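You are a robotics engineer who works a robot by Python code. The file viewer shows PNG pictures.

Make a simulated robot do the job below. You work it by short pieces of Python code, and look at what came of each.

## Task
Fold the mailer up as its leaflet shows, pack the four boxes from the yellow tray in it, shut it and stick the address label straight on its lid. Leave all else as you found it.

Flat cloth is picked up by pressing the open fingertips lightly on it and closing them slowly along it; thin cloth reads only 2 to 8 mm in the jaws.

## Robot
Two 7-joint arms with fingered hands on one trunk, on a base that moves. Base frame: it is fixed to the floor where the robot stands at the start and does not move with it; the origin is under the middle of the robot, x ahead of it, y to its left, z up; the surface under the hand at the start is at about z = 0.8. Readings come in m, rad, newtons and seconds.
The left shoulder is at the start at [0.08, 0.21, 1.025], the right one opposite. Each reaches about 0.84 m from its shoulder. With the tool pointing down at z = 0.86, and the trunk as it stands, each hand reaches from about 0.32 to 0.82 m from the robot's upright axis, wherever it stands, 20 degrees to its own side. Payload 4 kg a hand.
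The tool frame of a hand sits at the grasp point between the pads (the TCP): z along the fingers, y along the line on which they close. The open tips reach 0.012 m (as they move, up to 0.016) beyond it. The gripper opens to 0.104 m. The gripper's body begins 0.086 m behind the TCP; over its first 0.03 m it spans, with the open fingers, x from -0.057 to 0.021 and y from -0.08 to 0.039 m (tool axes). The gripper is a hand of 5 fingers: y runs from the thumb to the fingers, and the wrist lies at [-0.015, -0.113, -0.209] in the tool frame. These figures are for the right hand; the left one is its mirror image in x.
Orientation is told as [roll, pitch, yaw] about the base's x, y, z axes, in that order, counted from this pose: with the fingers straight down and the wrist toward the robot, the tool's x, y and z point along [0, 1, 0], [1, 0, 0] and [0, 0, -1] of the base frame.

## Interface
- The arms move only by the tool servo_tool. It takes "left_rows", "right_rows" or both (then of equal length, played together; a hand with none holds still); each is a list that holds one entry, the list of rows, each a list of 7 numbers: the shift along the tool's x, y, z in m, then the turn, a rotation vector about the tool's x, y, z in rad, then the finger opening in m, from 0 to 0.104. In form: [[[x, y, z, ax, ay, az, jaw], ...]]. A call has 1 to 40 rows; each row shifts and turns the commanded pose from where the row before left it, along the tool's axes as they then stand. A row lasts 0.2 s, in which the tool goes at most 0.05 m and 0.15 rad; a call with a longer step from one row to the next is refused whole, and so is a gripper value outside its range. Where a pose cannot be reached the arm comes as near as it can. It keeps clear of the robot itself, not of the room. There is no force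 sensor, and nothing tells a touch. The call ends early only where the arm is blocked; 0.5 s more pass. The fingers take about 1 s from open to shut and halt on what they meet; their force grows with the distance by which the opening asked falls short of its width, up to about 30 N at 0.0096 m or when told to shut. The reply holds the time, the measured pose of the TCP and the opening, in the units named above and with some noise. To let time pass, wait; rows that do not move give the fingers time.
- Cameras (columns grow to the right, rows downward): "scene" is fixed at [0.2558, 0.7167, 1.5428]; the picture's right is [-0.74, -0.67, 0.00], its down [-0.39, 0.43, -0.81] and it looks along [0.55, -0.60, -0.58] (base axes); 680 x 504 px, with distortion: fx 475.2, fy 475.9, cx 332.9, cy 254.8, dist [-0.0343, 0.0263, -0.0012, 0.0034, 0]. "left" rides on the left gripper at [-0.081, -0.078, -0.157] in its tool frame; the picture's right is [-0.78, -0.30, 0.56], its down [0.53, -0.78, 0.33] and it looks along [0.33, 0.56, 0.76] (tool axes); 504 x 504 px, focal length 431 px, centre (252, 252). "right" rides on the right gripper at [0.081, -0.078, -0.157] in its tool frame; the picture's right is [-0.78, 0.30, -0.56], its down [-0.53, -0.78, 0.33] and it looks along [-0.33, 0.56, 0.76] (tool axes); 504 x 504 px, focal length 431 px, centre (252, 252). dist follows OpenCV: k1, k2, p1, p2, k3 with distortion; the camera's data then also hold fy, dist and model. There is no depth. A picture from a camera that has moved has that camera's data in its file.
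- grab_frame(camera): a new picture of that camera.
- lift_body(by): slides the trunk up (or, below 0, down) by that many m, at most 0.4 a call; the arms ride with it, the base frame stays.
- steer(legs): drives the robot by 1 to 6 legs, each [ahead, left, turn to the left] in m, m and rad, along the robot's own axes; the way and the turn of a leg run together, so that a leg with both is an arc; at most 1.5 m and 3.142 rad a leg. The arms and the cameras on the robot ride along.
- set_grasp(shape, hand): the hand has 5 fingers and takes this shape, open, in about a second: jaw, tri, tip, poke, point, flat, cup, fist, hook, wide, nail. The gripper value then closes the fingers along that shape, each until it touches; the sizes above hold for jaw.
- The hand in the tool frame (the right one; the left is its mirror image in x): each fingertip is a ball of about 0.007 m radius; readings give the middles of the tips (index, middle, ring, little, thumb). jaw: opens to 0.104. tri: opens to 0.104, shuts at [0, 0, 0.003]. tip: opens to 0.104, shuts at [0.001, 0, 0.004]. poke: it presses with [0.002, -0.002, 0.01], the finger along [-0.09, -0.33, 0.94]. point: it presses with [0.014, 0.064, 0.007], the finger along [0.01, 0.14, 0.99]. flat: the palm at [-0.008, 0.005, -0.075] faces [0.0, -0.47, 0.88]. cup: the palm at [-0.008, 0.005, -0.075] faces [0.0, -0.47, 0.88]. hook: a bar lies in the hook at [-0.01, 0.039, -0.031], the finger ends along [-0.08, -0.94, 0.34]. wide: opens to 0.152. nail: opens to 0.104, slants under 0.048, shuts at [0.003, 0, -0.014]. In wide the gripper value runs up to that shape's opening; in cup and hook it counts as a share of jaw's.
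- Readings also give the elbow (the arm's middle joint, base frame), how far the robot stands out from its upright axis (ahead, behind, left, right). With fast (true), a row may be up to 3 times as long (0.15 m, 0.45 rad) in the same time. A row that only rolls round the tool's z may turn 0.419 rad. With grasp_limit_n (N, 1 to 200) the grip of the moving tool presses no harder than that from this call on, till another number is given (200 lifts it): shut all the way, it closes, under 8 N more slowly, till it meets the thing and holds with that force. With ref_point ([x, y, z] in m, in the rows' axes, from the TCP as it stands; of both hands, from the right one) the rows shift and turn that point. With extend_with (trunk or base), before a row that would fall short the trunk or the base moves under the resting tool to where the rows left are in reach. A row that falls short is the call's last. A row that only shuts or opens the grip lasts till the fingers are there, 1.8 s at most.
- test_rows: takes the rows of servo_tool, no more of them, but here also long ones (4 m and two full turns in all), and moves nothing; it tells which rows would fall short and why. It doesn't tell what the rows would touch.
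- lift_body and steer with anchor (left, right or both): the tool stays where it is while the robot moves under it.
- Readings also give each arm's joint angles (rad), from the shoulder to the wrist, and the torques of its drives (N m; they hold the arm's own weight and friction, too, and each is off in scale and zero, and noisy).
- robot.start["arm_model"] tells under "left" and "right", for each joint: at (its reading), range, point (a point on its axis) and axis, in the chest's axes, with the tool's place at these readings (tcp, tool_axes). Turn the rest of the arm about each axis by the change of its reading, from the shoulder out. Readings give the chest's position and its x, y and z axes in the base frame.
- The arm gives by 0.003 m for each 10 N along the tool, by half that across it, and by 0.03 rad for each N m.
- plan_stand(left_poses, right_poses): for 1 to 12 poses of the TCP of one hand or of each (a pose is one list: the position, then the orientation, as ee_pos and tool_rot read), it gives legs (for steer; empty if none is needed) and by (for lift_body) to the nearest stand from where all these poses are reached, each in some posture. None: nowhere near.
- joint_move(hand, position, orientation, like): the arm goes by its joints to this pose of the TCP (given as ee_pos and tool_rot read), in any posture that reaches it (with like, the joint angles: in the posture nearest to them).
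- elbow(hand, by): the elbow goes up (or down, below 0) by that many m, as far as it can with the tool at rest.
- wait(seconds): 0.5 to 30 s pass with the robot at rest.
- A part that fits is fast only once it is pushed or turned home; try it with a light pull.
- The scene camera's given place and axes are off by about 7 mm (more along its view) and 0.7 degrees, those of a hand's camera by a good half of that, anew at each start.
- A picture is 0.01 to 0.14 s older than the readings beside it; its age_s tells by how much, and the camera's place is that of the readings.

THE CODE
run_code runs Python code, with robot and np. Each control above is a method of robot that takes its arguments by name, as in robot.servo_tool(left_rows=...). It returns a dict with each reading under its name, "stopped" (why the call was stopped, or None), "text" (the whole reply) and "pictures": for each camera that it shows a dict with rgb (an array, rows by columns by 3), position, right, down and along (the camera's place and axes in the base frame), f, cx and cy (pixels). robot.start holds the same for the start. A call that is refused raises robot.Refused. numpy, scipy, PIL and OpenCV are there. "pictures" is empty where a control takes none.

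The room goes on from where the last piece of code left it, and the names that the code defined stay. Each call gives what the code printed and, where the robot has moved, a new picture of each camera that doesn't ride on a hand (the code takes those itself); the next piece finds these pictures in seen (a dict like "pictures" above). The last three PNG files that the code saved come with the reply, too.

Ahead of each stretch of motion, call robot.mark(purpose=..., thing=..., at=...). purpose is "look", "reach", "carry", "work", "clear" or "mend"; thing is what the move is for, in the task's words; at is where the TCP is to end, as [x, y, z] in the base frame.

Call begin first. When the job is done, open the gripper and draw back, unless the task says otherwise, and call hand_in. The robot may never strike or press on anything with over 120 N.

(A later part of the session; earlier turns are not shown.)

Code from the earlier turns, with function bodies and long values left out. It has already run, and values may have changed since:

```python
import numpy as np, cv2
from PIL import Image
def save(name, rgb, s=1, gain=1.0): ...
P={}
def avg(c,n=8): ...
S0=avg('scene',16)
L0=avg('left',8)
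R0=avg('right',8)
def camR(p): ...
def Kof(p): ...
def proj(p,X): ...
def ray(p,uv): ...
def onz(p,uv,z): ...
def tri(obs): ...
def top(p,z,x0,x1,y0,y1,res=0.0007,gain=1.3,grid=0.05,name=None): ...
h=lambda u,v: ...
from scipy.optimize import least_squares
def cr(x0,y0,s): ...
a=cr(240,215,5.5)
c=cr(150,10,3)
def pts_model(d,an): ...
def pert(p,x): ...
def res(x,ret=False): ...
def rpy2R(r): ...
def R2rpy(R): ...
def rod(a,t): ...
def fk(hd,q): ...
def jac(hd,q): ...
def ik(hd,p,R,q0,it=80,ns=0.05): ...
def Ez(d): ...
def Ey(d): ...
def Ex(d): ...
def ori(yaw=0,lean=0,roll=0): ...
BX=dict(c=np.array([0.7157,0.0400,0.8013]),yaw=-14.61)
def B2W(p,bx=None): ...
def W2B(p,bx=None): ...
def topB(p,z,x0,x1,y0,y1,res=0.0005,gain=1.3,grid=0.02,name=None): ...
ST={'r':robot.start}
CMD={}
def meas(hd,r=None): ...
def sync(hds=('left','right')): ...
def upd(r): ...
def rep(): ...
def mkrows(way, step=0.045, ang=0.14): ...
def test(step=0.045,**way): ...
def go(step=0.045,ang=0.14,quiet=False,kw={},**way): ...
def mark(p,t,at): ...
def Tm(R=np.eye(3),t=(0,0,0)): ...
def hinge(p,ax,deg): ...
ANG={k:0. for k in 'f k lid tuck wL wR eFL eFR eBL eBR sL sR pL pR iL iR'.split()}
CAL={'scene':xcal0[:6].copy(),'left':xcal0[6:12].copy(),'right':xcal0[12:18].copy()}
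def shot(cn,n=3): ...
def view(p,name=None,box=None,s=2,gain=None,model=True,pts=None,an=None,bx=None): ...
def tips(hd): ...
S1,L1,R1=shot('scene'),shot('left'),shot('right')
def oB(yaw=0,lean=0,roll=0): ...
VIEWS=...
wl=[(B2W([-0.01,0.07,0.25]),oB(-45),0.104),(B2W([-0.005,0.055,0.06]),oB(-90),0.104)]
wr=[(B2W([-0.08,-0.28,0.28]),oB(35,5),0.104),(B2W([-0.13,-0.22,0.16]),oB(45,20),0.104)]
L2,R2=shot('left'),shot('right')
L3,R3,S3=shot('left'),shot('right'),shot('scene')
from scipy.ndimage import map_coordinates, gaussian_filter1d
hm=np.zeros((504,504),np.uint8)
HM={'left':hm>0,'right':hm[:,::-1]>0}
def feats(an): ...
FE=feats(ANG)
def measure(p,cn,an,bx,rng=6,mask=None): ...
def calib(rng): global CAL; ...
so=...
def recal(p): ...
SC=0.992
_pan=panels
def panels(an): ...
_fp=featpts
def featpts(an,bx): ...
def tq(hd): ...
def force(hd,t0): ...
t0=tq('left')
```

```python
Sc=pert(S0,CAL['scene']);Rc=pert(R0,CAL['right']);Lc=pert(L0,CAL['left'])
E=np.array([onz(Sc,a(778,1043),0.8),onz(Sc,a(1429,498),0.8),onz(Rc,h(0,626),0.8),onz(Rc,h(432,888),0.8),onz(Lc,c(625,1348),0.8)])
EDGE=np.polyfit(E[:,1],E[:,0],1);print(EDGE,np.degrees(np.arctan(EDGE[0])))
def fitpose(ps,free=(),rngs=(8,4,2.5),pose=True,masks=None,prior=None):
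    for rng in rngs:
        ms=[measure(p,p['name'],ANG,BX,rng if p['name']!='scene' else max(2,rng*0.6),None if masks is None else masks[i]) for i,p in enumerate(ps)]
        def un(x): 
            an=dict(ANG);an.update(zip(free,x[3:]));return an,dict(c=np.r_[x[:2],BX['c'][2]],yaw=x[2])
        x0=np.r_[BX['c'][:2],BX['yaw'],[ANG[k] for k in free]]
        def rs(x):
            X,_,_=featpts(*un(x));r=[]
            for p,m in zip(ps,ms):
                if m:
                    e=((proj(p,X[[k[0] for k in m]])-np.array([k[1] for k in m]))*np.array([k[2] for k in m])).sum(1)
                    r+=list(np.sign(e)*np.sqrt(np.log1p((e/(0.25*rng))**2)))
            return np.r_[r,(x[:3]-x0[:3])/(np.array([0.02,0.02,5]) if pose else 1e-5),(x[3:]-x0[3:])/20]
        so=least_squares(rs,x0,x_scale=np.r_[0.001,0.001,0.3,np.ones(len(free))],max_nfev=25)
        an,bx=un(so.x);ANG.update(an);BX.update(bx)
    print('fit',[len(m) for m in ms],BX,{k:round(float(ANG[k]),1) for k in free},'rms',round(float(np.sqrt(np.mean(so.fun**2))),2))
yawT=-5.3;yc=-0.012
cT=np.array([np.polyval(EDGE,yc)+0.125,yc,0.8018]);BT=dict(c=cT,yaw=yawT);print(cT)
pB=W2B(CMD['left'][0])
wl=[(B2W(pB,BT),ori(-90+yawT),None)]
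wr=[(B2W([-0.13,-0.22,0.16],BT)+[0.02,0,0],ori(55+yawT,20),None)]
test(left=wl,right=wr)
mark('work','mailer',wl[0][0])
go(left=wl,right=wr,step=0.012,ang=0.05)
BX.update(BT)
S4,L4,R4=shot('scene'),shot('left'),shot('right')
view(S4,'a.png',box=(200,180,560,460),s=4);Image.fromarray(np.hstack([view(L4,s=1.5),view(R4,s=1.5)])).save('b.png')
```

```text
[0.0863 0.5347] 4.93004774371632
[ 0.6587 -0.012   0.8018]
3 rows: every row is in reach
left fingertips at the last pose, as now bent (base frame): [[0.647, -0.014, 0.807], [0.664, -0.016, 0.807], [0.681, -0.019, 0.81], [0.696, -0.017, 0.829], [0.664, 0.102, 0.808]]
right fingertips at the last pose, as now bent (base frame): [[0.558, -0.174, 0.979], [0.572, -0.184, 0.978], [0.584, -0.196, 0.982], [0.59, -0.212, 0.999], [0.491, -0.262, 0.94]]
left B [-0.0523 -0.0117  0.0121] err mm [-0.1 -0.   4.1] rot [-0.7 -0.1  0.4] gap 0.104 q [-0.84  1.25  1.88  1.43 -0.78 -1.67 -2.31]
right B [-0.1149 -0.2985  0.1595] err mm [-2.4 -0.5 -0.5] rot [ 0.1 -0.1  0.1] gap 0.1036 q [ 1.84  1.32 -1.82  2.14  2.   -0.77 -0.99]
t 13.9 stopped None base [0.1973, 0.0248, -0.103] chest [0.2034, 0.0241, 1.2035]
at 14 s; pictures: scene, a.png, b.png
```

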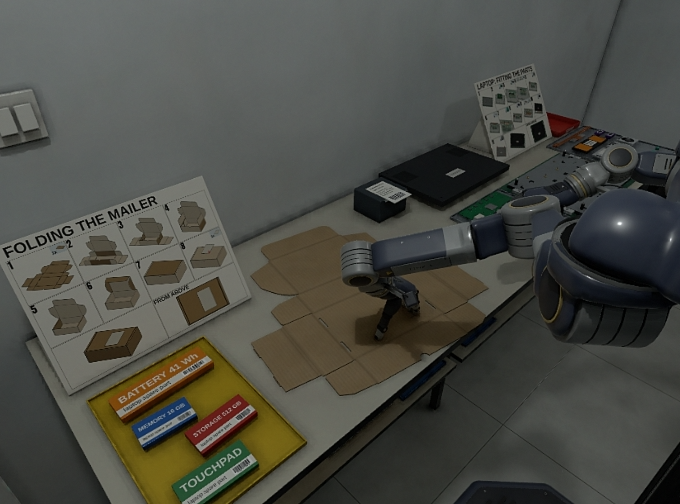

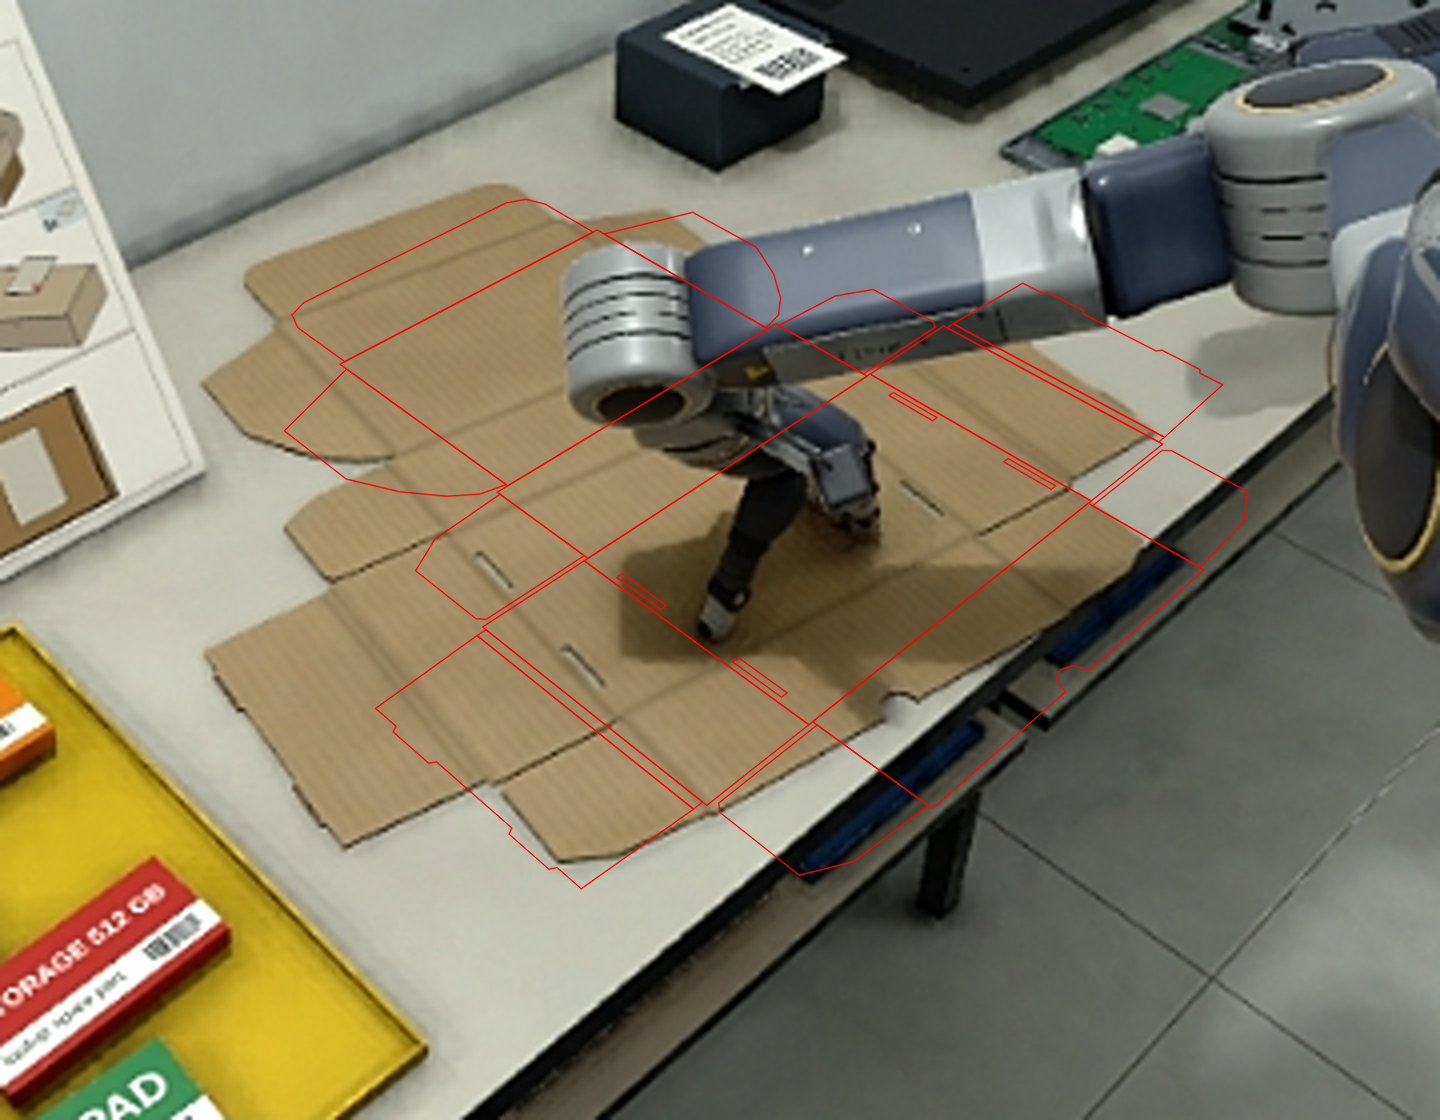

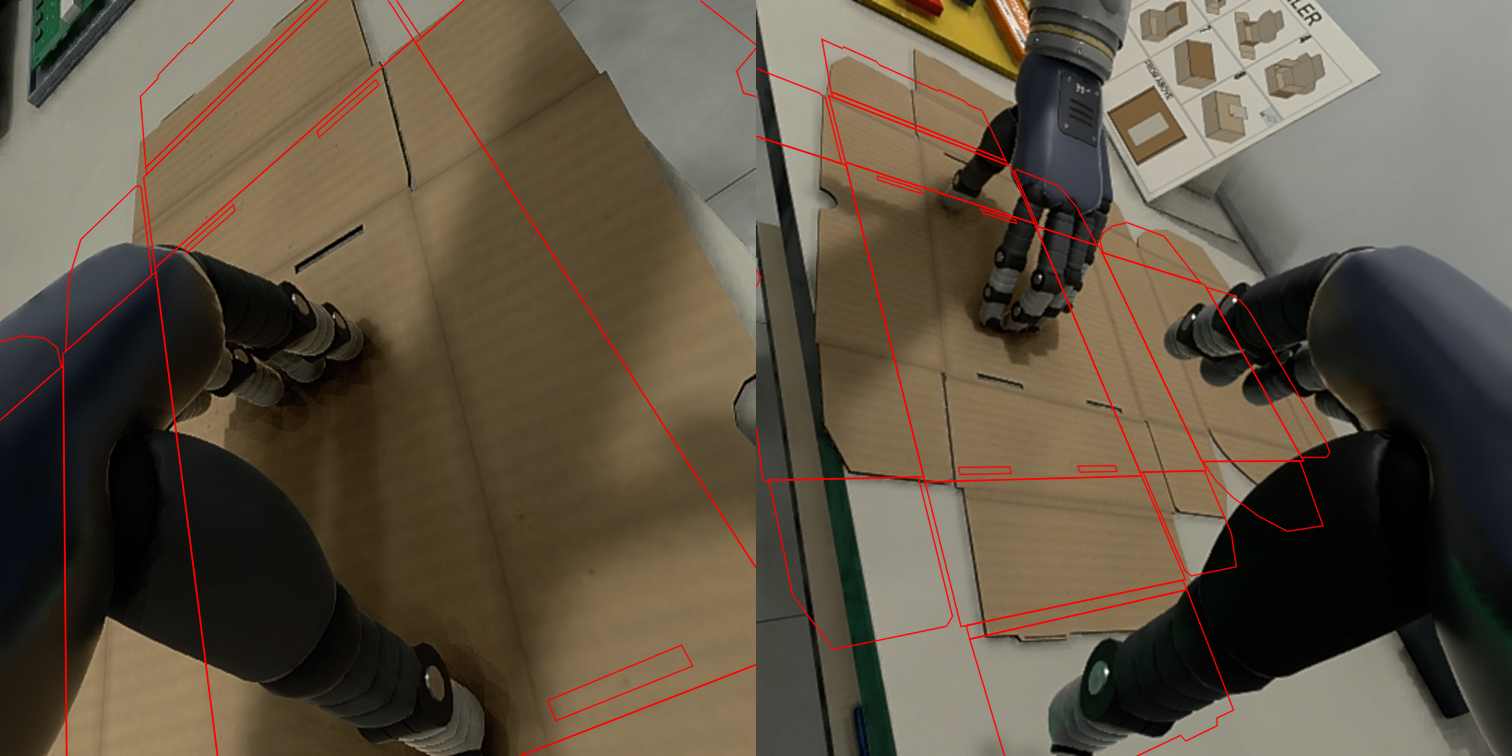

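```python
BX.update(dict(c=np.array([0.7123,0.0414,0.8018]),yaw=-14.47))
fitpose([S4,R4])
mark('reach','mailer front wall',B2W([-0.14,-0.02,0.03]))
r=upd(robot.set_grasp(shape='nail',hand='right'));print(r['right_fingertips'],r['right_finger_gap'])
pl=W2B(CMD['left'][0])
wl=[(B2W(pl+[0.01,0.02,0.014]),None,None),(B2W([0.005,0.10,0.022]),oB(-85),None),(B2W([0.005,0.10,0.009]),None,None)]
wr=[(B2W([-0.125,-0.24,0.135]),oB(55,20),0.09),(B2W([-0.15,-0.04,0.05]),oB(25,15),0.044),(B2W([-0.15,-0.02,0.035]),oB(25,15),0.044)]
test(left=wl,right=wr)
```

```text
fit [457, 348] {'c': array([0.7135, 0.0402, 0.8018]), 'yaw': np.float64(-14.397983921017197)} {} rms 0.72
[[0.0003, 0.0579, 0.0016], [-0.0086, -0.0026, -0.042], [-0.0245, -0.0071, -0.0524], [-0.0356, -0.0086, -0.0543], [-0.0004, -0.0587, 0.0023]] 0.0978
8 rows: every row is in reach
left fingertips at the last pose, as now bent (base frame): [[0.727, 0.08, 0.808], [0.744, 0.075, 0.807], [0.76, 0.072, 0.811], [0.776, 0.073, 0.83], [0.752, 0.194, 0.809]]
right fingertips at the last pose, as now bent (base frame): [[0.617, 0.067, 0.849], [0.548, 0.045, 0.877], [0.545, 0.028, 0.884], [0.546, 0.017, 0.889], [0.506, 0.046, 0.819]]
at 15 s; pictures: scene
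```

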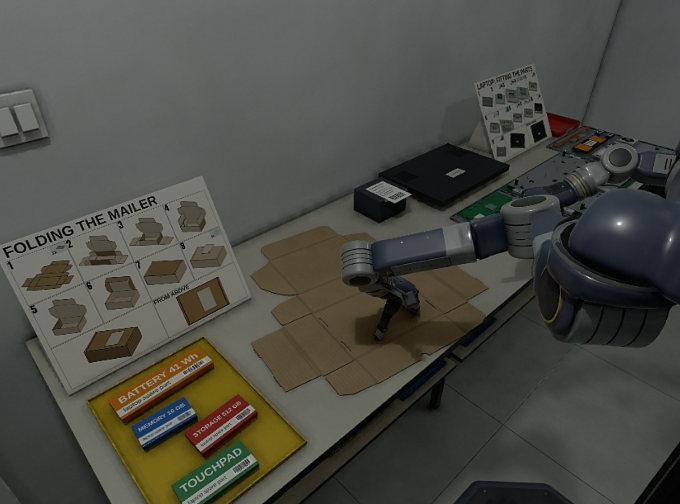

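```python
wr[1]=(B2W([-0.145,-0.05,0.05]),oB(25,15),0.044);wr[2]=(B2W([-0.145,-0.02,0.028]),oB(25,15),0.044)
go(left=wl,right=wr,step=[0.03,0.04,0.012])
print(ST['r']['right_fingertips']);print(W2B(tips('right')));print(W2B(tips('left')))
S5,L5,R5=shot('scene'),shot('left'),shot('right')
view(S5,'a.png',box=(330,250,510,400),s=7,pts=tips('right'));Image.fromarray(np.hstack([view(L5,s=1.5,pts=tips('right')),view(R5,s=1.5,pts=tips('right'))])).save('b.png')
uv=proj(R5,tips('right')[[0,4]]);print(uv)
x0,y0=(uv.mean(0)-100).astype(int);view(R5,'c.png',box=(x0,y0,x0+200,y0+200),s=6,model=False,gain=2,pts=tips('right'));
```

```text
left B [0.0044 0.1002 0.0118] err mm [-0.6  0.2  2.8] rot [-0.4 -0.1  0.2] gap 0.1037 q [-0.39  1.23  1.71  1.01 -0.87 -1.73 -2.34]
right B [-0.1462 -0.0225  0.0272] err mm [-1.2 -2.5 -0.8] rot [0.1 0.1 0.1] gap 0.0439 q [ 1.09  0.1  -2.19  1.89 -0.59 -1.21  0.87]
t 20.6 stopped None base [0.1974, 0.0248, -0.103] chest [0.203, 0.0272, 1.203]
[[0.0004, 0.0293, -0.0142], [-0.009, -0.0043, -0.0469], [-0.0244, -0.0065, -0.0553], [-0.0374, -0.0082, -0.0626], [0.001, -0.0301, -0.0142]]
[[-0.124  -0.0118  0.0485]
 [-0.157  -0.0376  0.0714]
 [-0.1544 -0.0534  0.0789]
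 [-0.152  -0.0667  0.0855]
 [-0.1763 -0.0355  0.0332]]
[[ 0.0037  0.0421  0.0089]
 [ 0.0212  0.0429  0.0087]
 [ 0.0382  0.0436  0.012 ]
 [ 0.0526  0.0475  0.0316]
 [-0.0012  0.1597  0.0092]]
[[292.8489 267.7002]
 [252.2332 393.1547]]
at 21 s; pictures: scene, a.png, b.png, c.png
```

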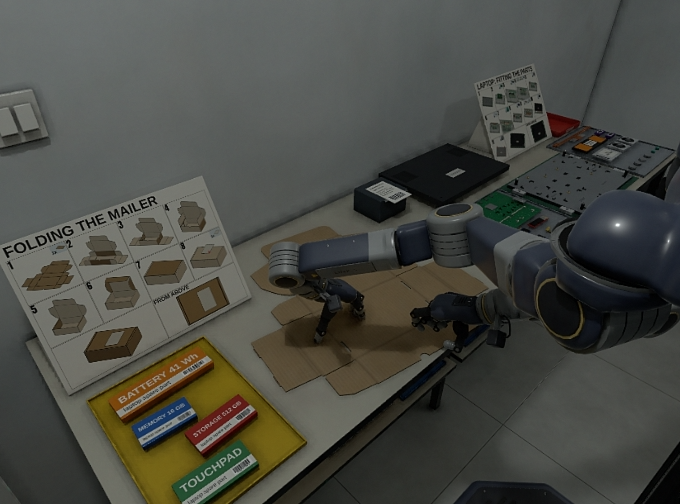

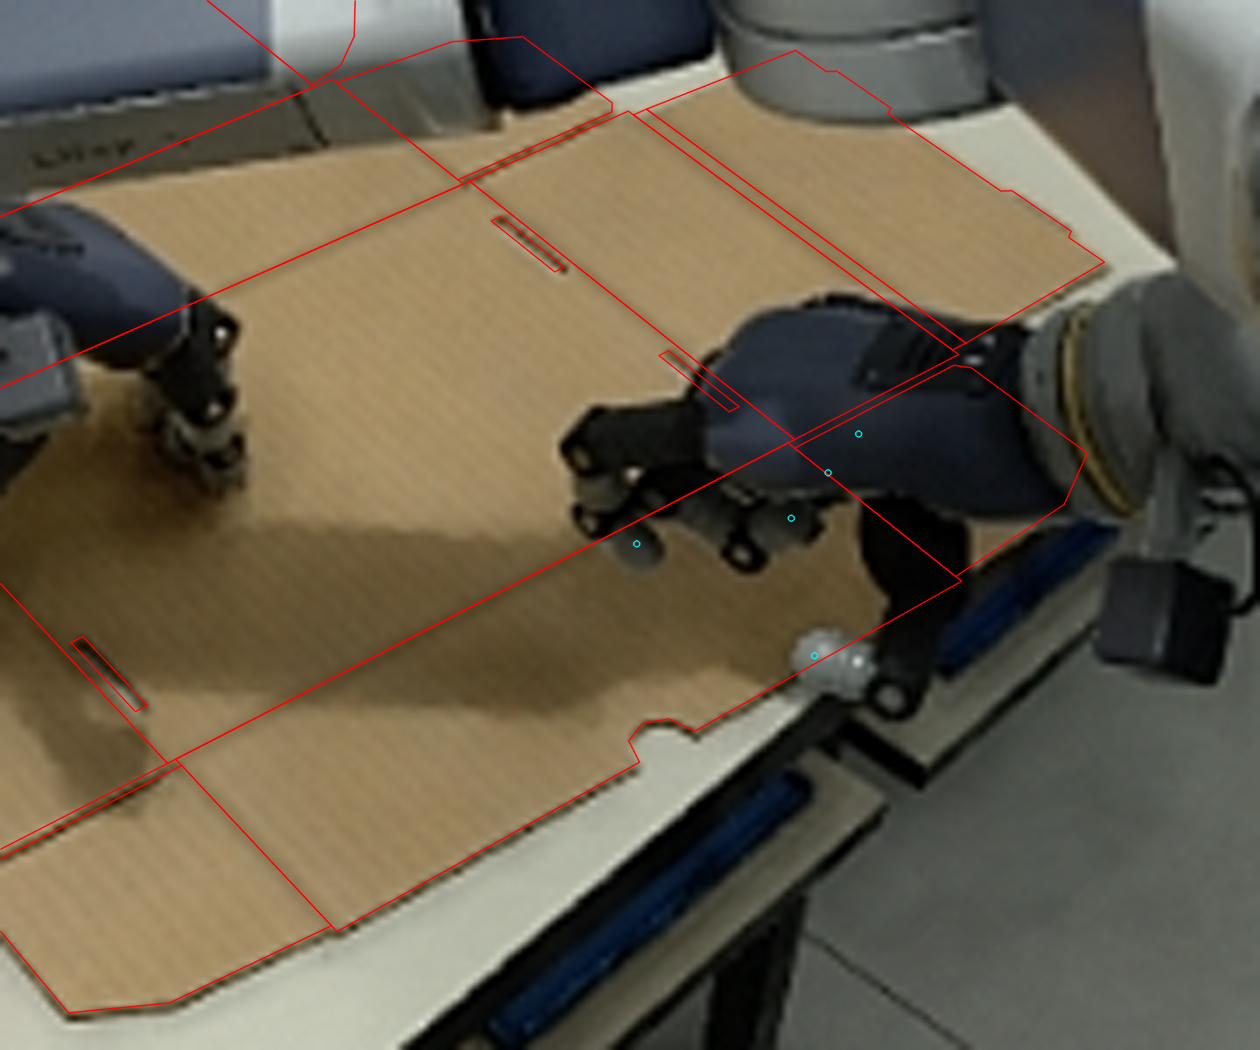

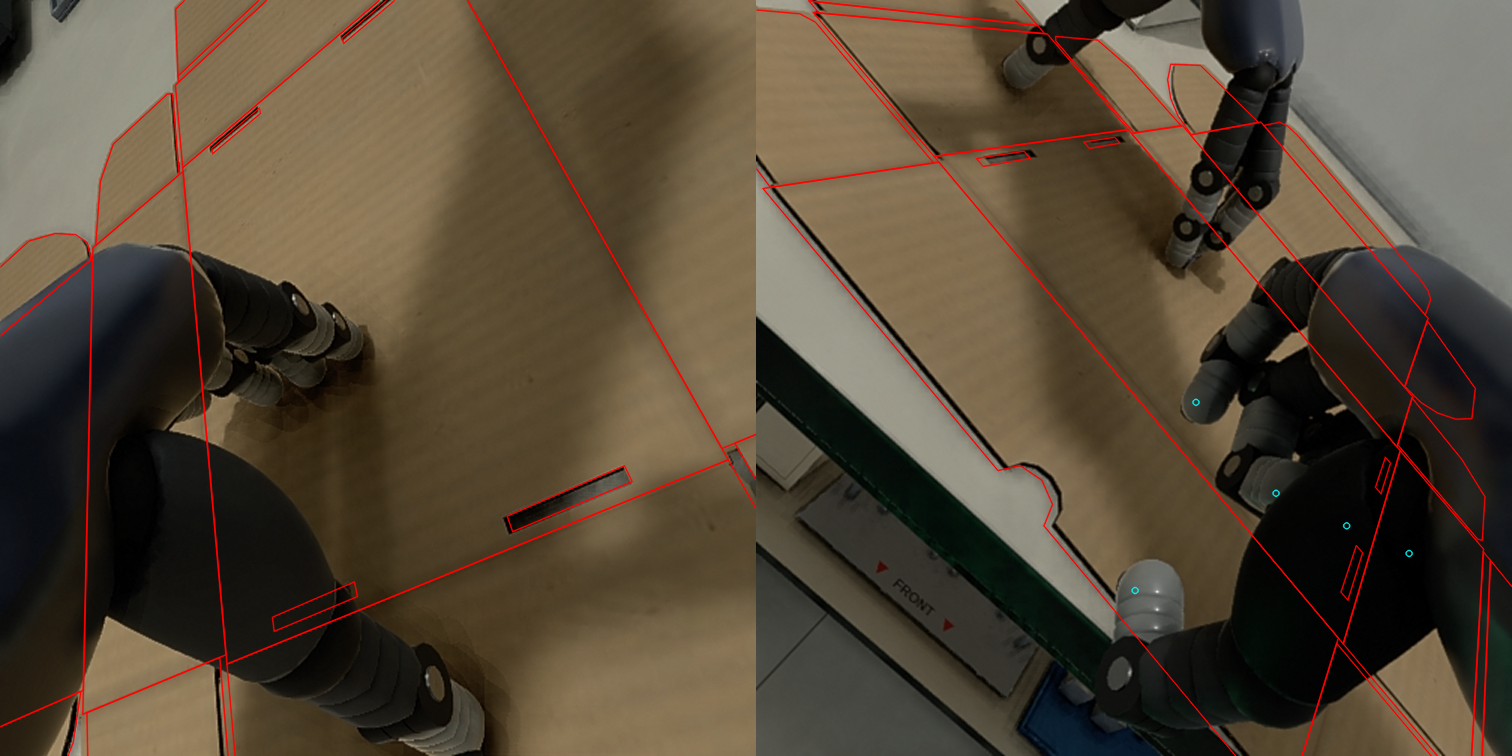

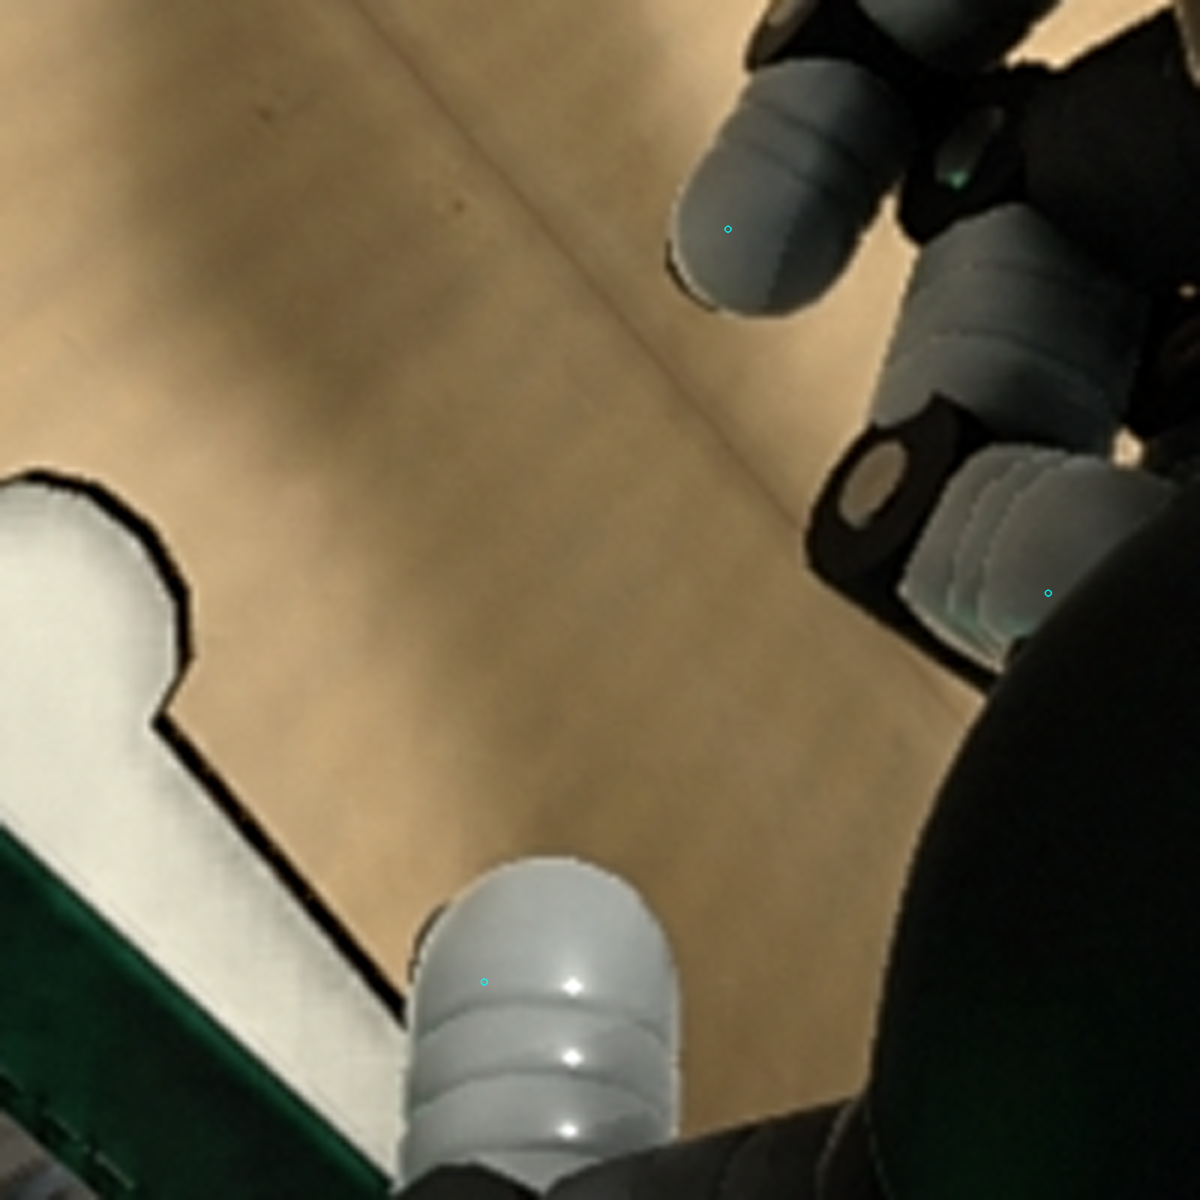

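```python
ims=[]
for p,box in((L2,(150,190,260,300)),(R2,(244,190,354,300))):
    ims.append(view(recal(p),box=box,s=7,model=False,gain=2.2))
Image.fromarray(np.hstack(ims)).save('a.png')
ims=[]
for p,box in((L2,(240,404,350,504)),(R2,(154,404,264,504))):
    ims.append(view(recal(p),box=box,s=7,model=False,gain=2.2))
Image.fromarray(np.hstack(ims)).save('b.png')
X,e=tri([(R5,((1120-756)/1.5,672/1.5)),(S5,cr(330,250,7)(892,696))]);p,R=meas('right');print((X-p)@R,e)
```

```text
[ 0.0048 -0.0524 -0.0228] [0.002063012216708278, 0.002063012216708097]
at 21 s; pictures: a.png, b.png
```

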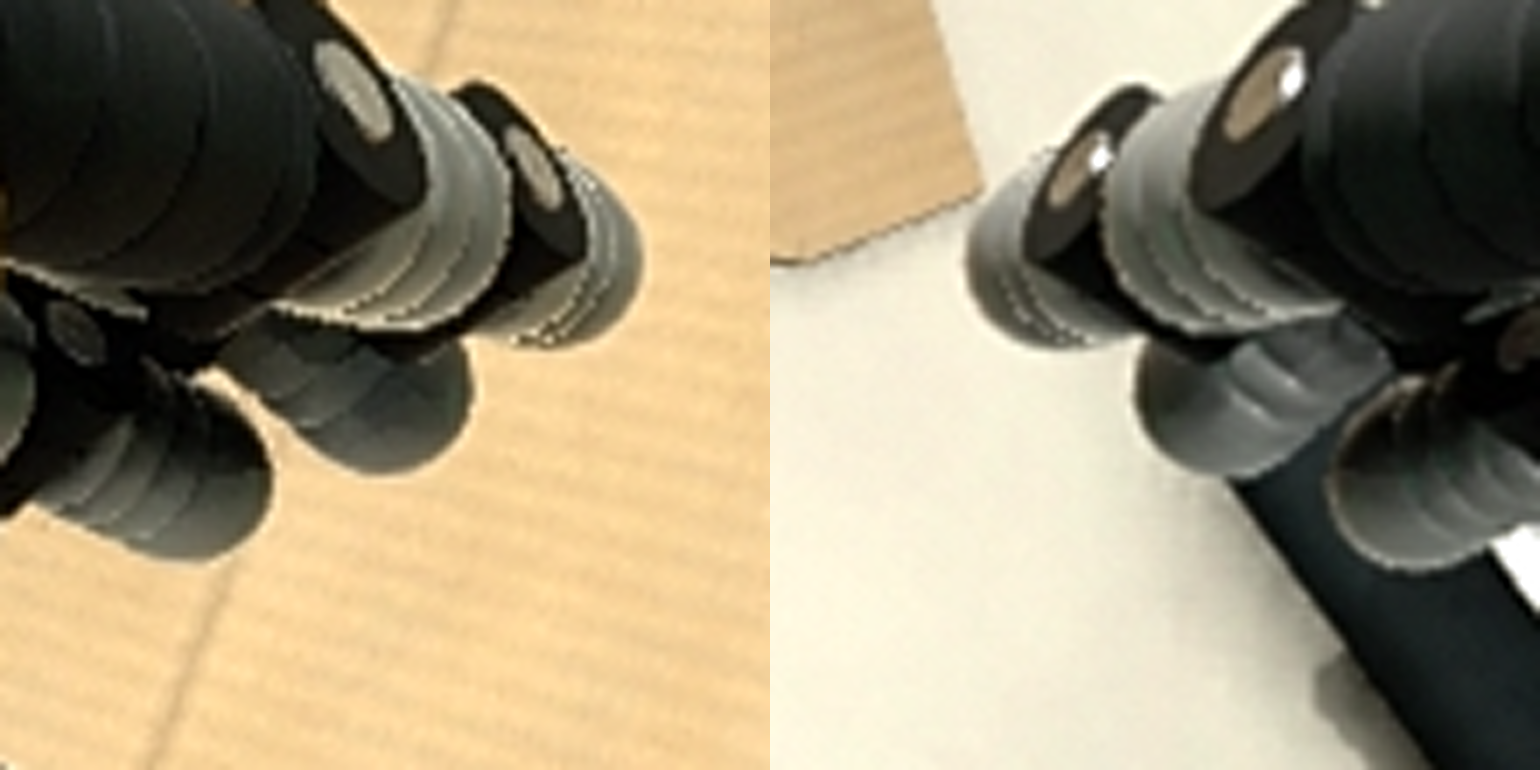

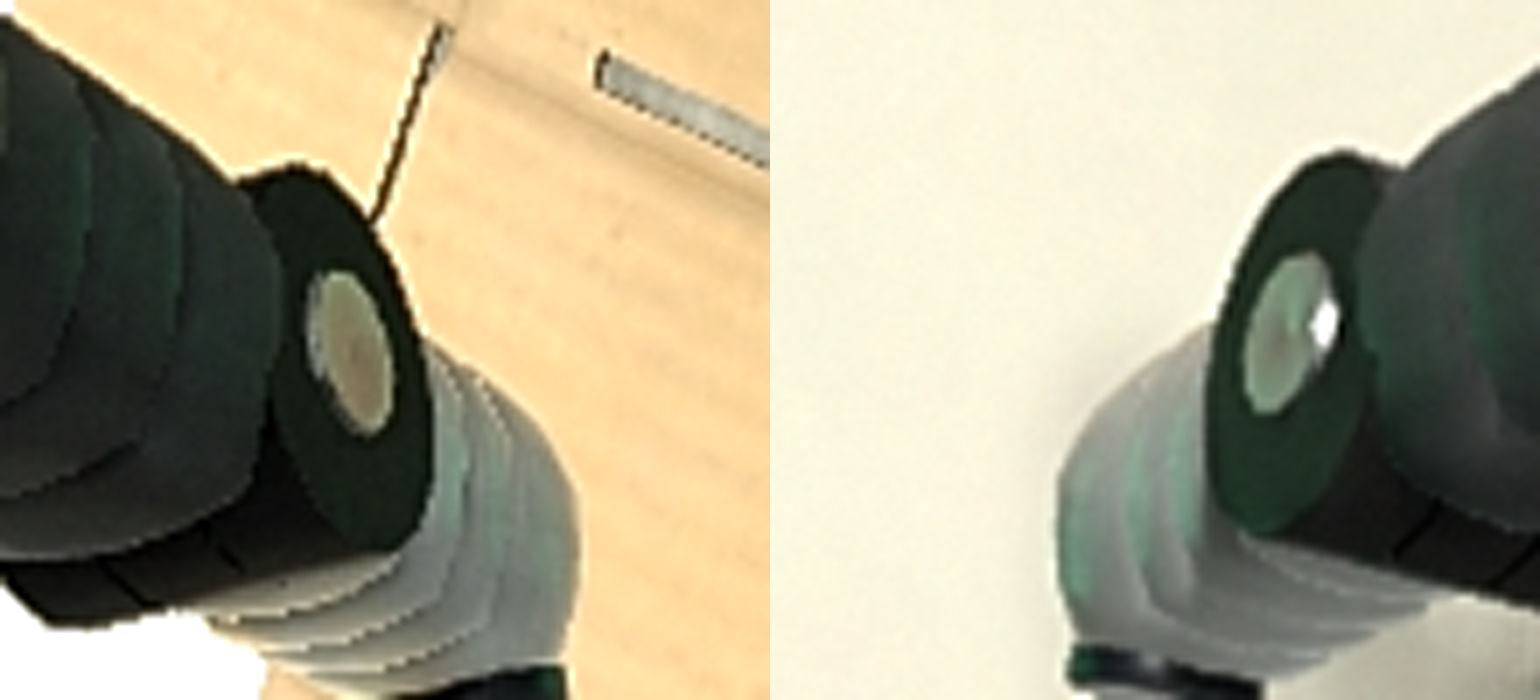

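```python
TIPO={'left':[(0,cr(150,190,7)(553,258)),(1,cr(150,190,7)(388,387)),(2,cr(150,190,7)(188,477)),(4,cr(240,404,7)(432,550))],
      'right':[(0,cr(244,190,7)(286,260)),(1,cr(244,190,7)(452,390)),(2,cr(244,190,7)(643,486)),(4,cr(154,404,7)(438,535))]}
# nominal camera in the tool frame
CT={}
for hd in('left','right'):
    p0=robot.start[hd+'_ee_pos'];R_=rpy2R(robot.start[hd+'_tool_rot']);q=dict(P[hd])
    s=-1 if hd=='left' else 1
    q['position']=(P[hd]['position']-p0)@R_
    for k in('right','down','along'):q[k]=P[hd][k]@R_
    CT[hd]=q;print(q['position'],q['along'])
for v in VIEWS:v['e']=0
for p in(S4,L4,R4,S5,L5,R5):VIEWS.append(dict(p=p['raw'],n=p['name'],e=1))
EP=[dict(c=np.array([0.7123,0.0414,0.8018]),yaw=-14.47),dict(BX)]
A00={k:0. for k in ANG}
def calib(rng):
    order=['scene','left','right']
    ms=[measure(pert(pert(v['p'],CAL[v['n']]),v.get('d',np.zeros(6))),v['n'],A00,EP[v['e']],rng if v['n']!='scene' else 2) for v in VIEWS]
    X0,_,_=featpts(A00,dict(c=np.zeros(3),yaw=0));MM=[(np.array([k[0] for k in m]),np.array([k[1] for k in m]),np.array([k[2] for k in m]),np.array([k[3] for k in m])) for m in ms]
    def rs(x):
        Xs=[x[18:21]+(X0*x[22])@Ez(x[21]).T,np.r_[x[23:25],x[20]]+(X0*x[22])@Ez(x[25]).T];r=[]
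        for iv,(v,m) in enumerate(zip(VIEWS,MM)):
            o=order.index(v['n']);dv=x[38+6*iv:44+6*iv];q=pert(pert(v['p'],x[6*o:6*o+6]),dv)
            e=((proj(q,Xs[v['e']][m[0]])-m[1])*m[2]).sum(1)*m[3]
            r+=list(np.sign(e)*np.sqrt(np.log1p((e/0.6)**2))*0.5)
            r+=list(dv/np.r_[[0.0004]*3,[0.0015]*3]*(1 if v['n']!='scene' else 100))
        for o in range(3): s=1 if o==0 else 0.55;r+=list(x[6*o:6*o+3]/(0.005*s))+list(x[6*o+3:6*o+6]/(0.008*s))
        off=x[26:38].reshape(4,3)
        for o,hd in((1,'left'),(2,'right')):
            q=pert(CT[hd],x[6*o:6*o+6]);ft=np.array(robot.start[hd+'_fingertips'])
            for j,(i,uv) in enumerate(TIPO[hd]): r+=list((proj(q,ft[i]+off[j]*[-1 if hd=='left' else 1,1,1])-uv)/1.2)
        return np.r_[r,(x[22]-1)/0.01,off.ravel()/0.001]
    x0=np.r_[CAL['scene'],CAL['left'],CAL['right'],EP[0]['c'],EP[0]['yaw'],1.0,EP[1]['c'][:2],EP[1]['yaw'],np.zeros(12),np.concatenate([v.get('d',np.zeros(6)) for v in VIEWS])]
    so=least_squares(rs,x0,x_scale='jac',max_nfev=25);x=so.x
    for o,nm in enumerate(order):CAL[nm]=x[6*o:6*o+6]
    EP[0]=dict(c=x[18:21],yaw=x[21]);EP[1]=dict(c=np.r_[x[23:25],x[20]],yaw=x[25])
    for iv,v in enumerate(VIEWS):v['d']=x[38+6*iv:44+6*iv]
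    print([len(m) for m in ms],EP,x[22],np.sqrt(np.mean(so.fun**2)),x[26:38]*1000)
    return so
for rng in(10,5,3): so=calib(rng)
print(CAL);print(np.array([v['d'] for v in VIEWS])*1000)
BX.update(EP[1])
Image.fromarray(np.hstack([view(recal(L5),s=1.5,pts=tips('left')),view(recal(R5),s=1.5,pts=np.r_[tips('left'),tips('right')])])).save('b.png')
print(W2B(tips('right')),W2B(tips('left')))
```

```text
[-0.0798 -0.078  -0.1559] [0.3353 0.5551 0.7613]
[ 0.0798 -0.077  -0.1573] [-0.3345  0.5551  0.7615]
[589, 402, 84, 274, 9, 271, 399, 152, 349, 455, 135, 341, 299, 138, 201] [{'c': array([0.7121, 0.0411, 0.8024]), 'yaw': np.float64(-14.651179181966299)}, {'c': array([0.7128, 0.0407, 0.8024]), 'yaw': np.float64(-14.639225988564887)}] 0.9950300875259294 0.34868696902762486 [-0.608  -0.0071 -0.2996 -0.77   -0.6877  0.1228 -0.2716 -0.2469  0.0066 -0.8557 -1.2061 -0.3127]
[590, 406, 76, 278, 10, 279, 395, 153, 346, 459, 135, 343, 298, 143, 204] [{'c': array([0.7122, 0.0411, 0.8024]), 'yaw': np.float64(-14.6493223239168)}, {'c': array([0.7128, 0.0407, 0.8024]), 'yaw': np.float64(-14.647201346425403)}] 0.9949972057337175 0.3172872679361373 [-0.6567 -0.0138 -0.318  -0.8154 -0.6964  0.1033 -0.3137 -0.258  -0.014  -0.9006 -1.2039 -0.3361]
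[590, 412, 83, 277, 11, 287, 409, 153, 339, 459, 132, 350, 298, 131, 210] [{'c': array([0.7122, 0.0411, 0.8024]), 'yaw': np.float64(-14.64243756692633)}, {'c': array([0.7129, 0.0407, 0.8024]), 'yaw': np.float64(-14.636987346348763)}] 0.994846279941135 0.28069915375557 [-0.6624 -0.0376 -0.3    -0.8179 -0.7187  0.1215 -0.3132 -0.2792  0.0057 -0.897  -1.2061 -0.3366]
{'scene': array([ 0.0017,  0.0005,  0.0091, -0.001 , -0.0109, -0.001 ]), 'left': array([ 0.0014,  0.0003,  0.0037, -0.002 , -0.0048,  0.0024]), 'right': array([-0.0061,  0.0008,  0.0018, -0.0022,  0.0082, -0.003 ])}
[[ 0.      0.0001 -0.      0.0013 -0.0003  0.    ]
 [ 0.1566  0.0472 -0.2174 -0.2175 -1.5439  0.4087]
 [-0.0226  0.1242  0.0019  0.5755  0.2903  0.468 ]
 [ 0.0911  0.0497  0.3907  0.8152 -0.1428 -0.3278]
 [-0.0104  0.1484  0.0379  1.4453 -0.0954  0.7792]
 [-0.0459  0.024  -0.0997 -0.3047 -0.4252 -0.2395]
 [ 0.2579  0.3322 -0.0739  0.7036 -1.1303  0.0898]
 [-0.3059  0.1931 -0.1006 -0.2558  1.5005 -0.3122]
 [ 0.3038 -0.4876  0.3034 -0.6874 -0.6266  0.2765]
 [-0.     -0.      0.     -0.0006  0.0003 -0.    ]
 [ 0.1779  0.3473 -0.0346  1.1184 -0.3277  0.1981]
 [ 0.2896 -0.2832 -0.2759 -2.3503 -0.9555 -1.2171]
 [ 0.     -0.      0.     -0.0007 -0.0001 -0.    ]
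 [ 0.2257 -0.2344  0.0822 -0.1693 -0.6429  0.4199]
 [-0.4014  0.2433 -0.0167  0.2625  1.6701 -0.8592]]
[[-0.1232 -0.0127  0.0478]
 [-0.1561 -0.0387  0.0708]
 [-0.1534 -0.0544  0.0783]
 [-0.151  -0.0677  0.0849]
 [-0.1753 -0.0366  0.0326]] [[ 0.0043  0.0418  0.0083]
 [ 0.0218  0.0426  0.0081]
 [ 0.0388  0.0434  0.0114]
 [ 0.0531  0.0474  0.031 ]
 [-0.0011  0.1593  0.0086]]
at 21 s; pictures: b.png
```

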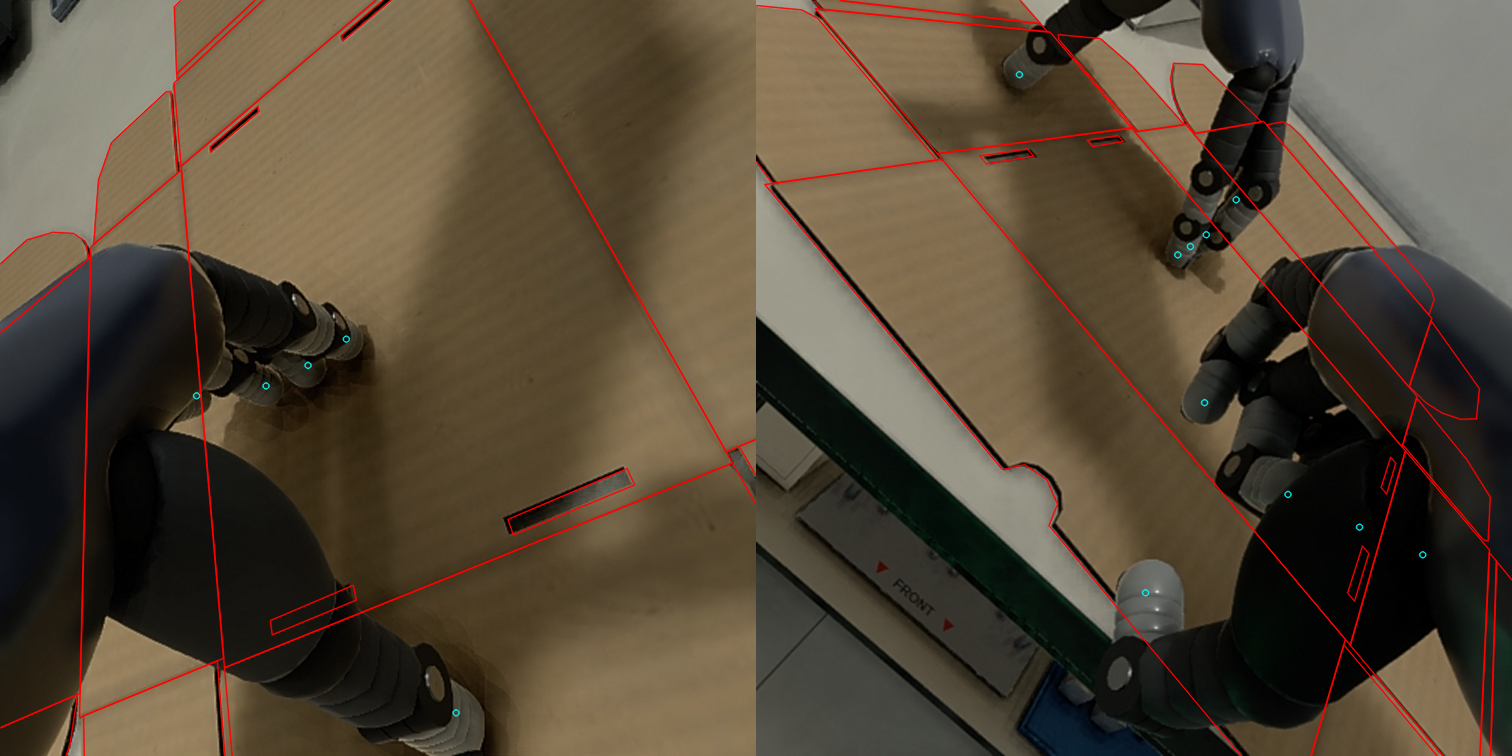

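```python
SC=0.987;BX['c']=np.array([0.7129,0.0407,0.8022])
UA=0.0828*SC;UH=0.1595*SC;HW=UH-UA;VS=0.1275*SC;VE=0.1245*SC
def at(tip,pB,R,j=None): return (B2W(pB)-R@np.array(tip),R,j)
TH_N=np.array([0.001,-0.0301,-0.0142])
Rn=oB(18,5)
mark('work','mailer front wall',at(TH_N,[-0.160,-0.03,0.005],Rn)[0])
go(right=[at(TH_N,[-0.168,-0.03,0.018],Rn),at(TH_N,[-0.168,-0.03,0.010],Rn)],step=[0.02,0.005],quiet=True);t0=tq('right');print(W2B(tips('right'))[[0,4]],ST['r']['right_fingertips'][4])
go(right=[at(TH_N,[-0.168,-0.03,0.0045],Rn)],step=0.003);print(W2B(tips('right'))[[0,4]],ST['r']['right_fingertips'][4],force('right',t0))
R6=shot('right');view(R6,'a.png',box=(130,260,330,460),s=5,gain=1.8,pts=tips('right'));
```

```text
[[-0.1117 -0.0146  0.0152]
 [-0.1682 -0.0321  0.0098]] [0.001, -0.0301, -0.0142]
left B [0.0047 0.1011 0.0104] err mm [-0.6  1.4  1.8] rot [-0.8 -0.1  0.4] gap 0.1031 q [-0.39  1.23  1.71  1.01 -0.87 -1.73 -2.34]
right B [-0.1406 -0.0225 -0.0056] err mm [-2.6 -1.2  1.4] rot [-0.3 -0.2 -0.1] gap 0.0438 q [ 1.16 -0.13 -2.06  1.75 -0.61 -1.25  0.74]
t 22.5 stopped None base [0.1974, 0.0248, -0.103] chest [0.2029, 0.0275, 1.203]
[[-0.1142 -0.0134  0.0112]
 [-0.1707 -0.031   0.0058]] [0.001, -0.0301, -0.0142] [-1.0422 -1.1069  1.3198]
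at 22 s; pictures: scene, a.png
```

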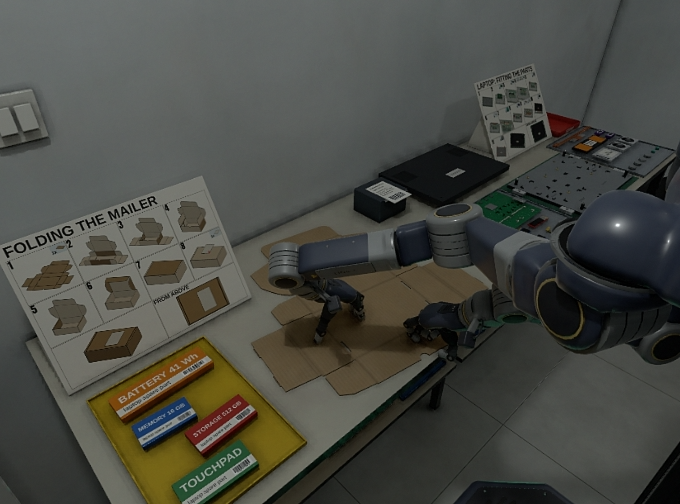

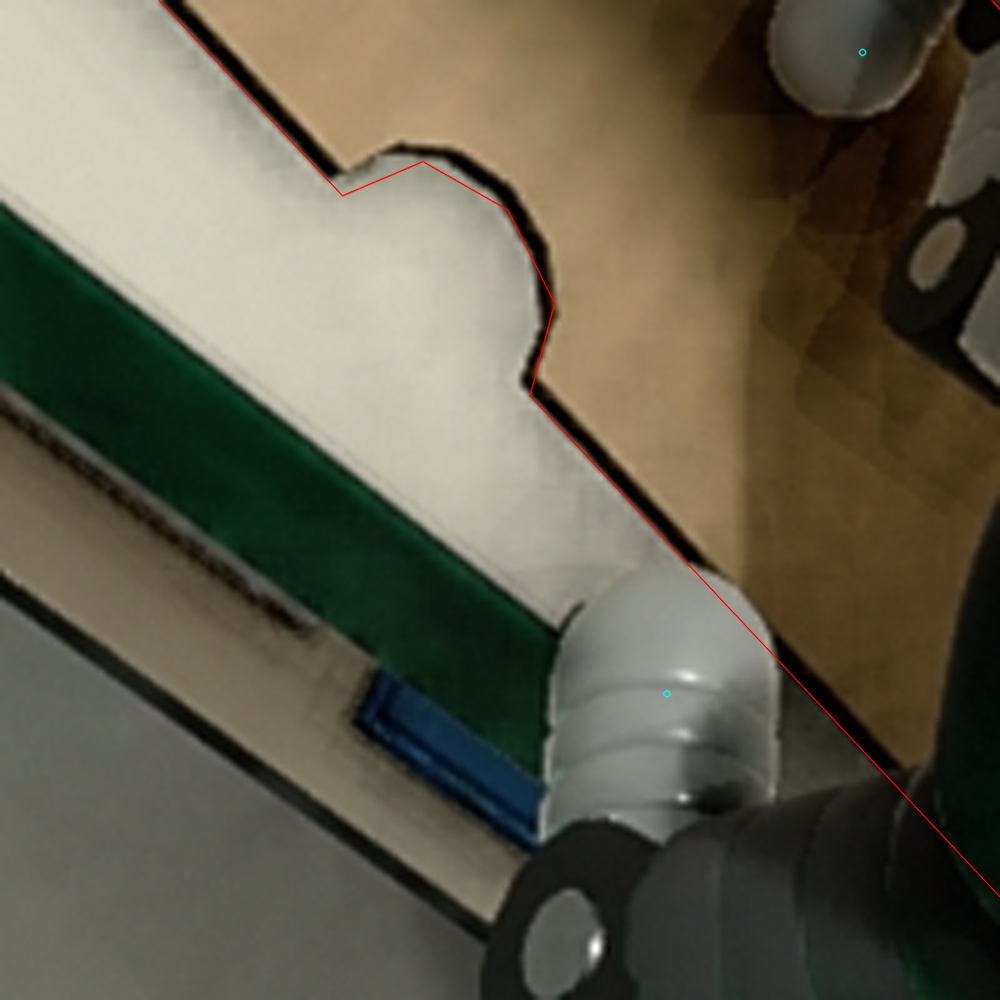

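```python
go(right=[at(TH_N,[-0.166,-0.03,0.003],Rn),at(TH_N,[-0.158,-0.03,0.003],Rn)],step=0.003);print(W2B(tips('right'))[[0,4]],ST['r']['right_fingertips'][4],force('right',t0))
R6=shot('right');i1=view(R6,box=(130,260,330,460),s=4,gain=1.8,pts=tips('right'))
Image.fromarray(i1).save('a.png')
print([robot.grab_frame(camera='right')['pictures']['right']['position'] for _ in range(3)])
```

```text
left B [0.0039 0.101  0.0117] err mm [-1.4  1.3  3.1] rot [-0.7 -0.2  0.6] gap 0.1037 q [-0.39  1.23  1.71  1.01 -0.86 -1.73 -2.34]
right B [-0.1319 -0.0234 -0.0069] err mm [-3.9 -2.1  1.6] rot [-0.2  0.2  0. ] gap 0.0445 q [ 1.2  -0.16 -2.05  1.73 -0.6  -1.23  0.69]
t 23.7 stopped None base [0.1973, 0.0248, -0.103] chest [0.2022, 0.0267, 1.2037]
[[-0.1054 -0.0143  0.0097]
 [-0.1627 -0.0331  0.005 ]] [0.0002, -0.0312, -0.0146] [-7.8858 -3.8629  7.4958]
[array([0.484 , 0.1286, 0.9448]), array([0.484 , 0.1286, 0.9448]), array([0.484 , 0.1286, 0.9448])]
at 24 s; pictures: scene, a.png
```

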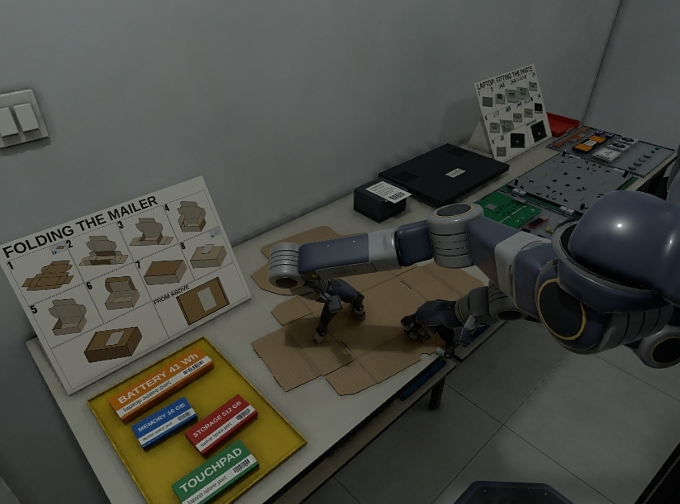

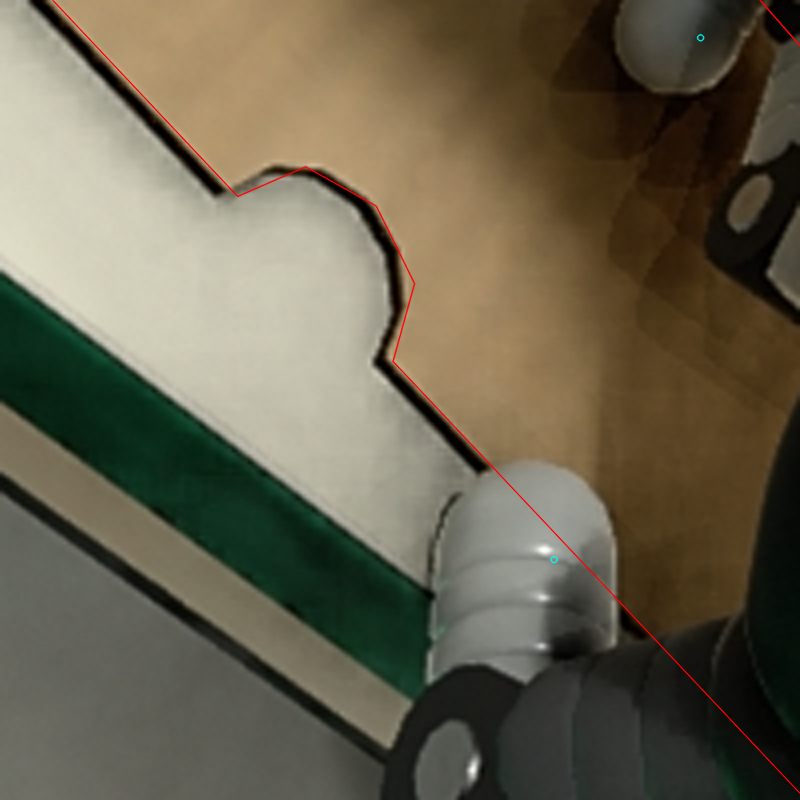

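```python
def arcF(th,pre=0.004,v=-0.03):
    t=np.radians(th);return [-UA-HW*np.cos(t)-0.005+pre*np.cos(t),v,HW*np.sin(t)+0.005-pre*np.sin(t)]
mark('work','mailer front wall',at(TH_N,arcF(25),Rn)[0])
go(right=[at(TH_N,arcF(t),Rn) for t in(3,7,12,18,25)],step=0.012);print(W2B(tips('right'))[[0,4]],ST['r']['right_fingertips'][4],force('right',t0))
R6,S6=shot('right'),shot('scene');ANG['f']=25
view(R6,'a.png',s=2,pts=tips('right'));view(S6,'b.png',box=(300,250,520,420),s=6,pts=tips('right'));
```

```text
left B [0.0045 0.1006 0.0113] err mm [-0.8  0.9  2.7] rot [-0.6 -0.3  0.1] gap 0.104 q [-0.39  1.23  1.71  1.01 -0.86 -1.73 -2.34]
right B [-0.124  -0.023   0.0225] err mm [-2.3 -1.7 -1.3] rot [-0.3 -0.2 -0. ] gap 0.0435 q [ 1.24 -0.24 -2.04  1.79 -0.63 -1.26  0.57]
t 25.9 stopped None base [0.1973, 0.0248, -0.103] chest [0.2033, 0.0256, 1.2038]
[[-0.0976 -0.0139  0.0393]
 [-0.1543 -0.0306  0.0353]] [0.002, -0.0299, -0.0156] [ 0.1181 -1.4222 -0.3662]
at 26 s; pictures: scene, a.png, b.png
```

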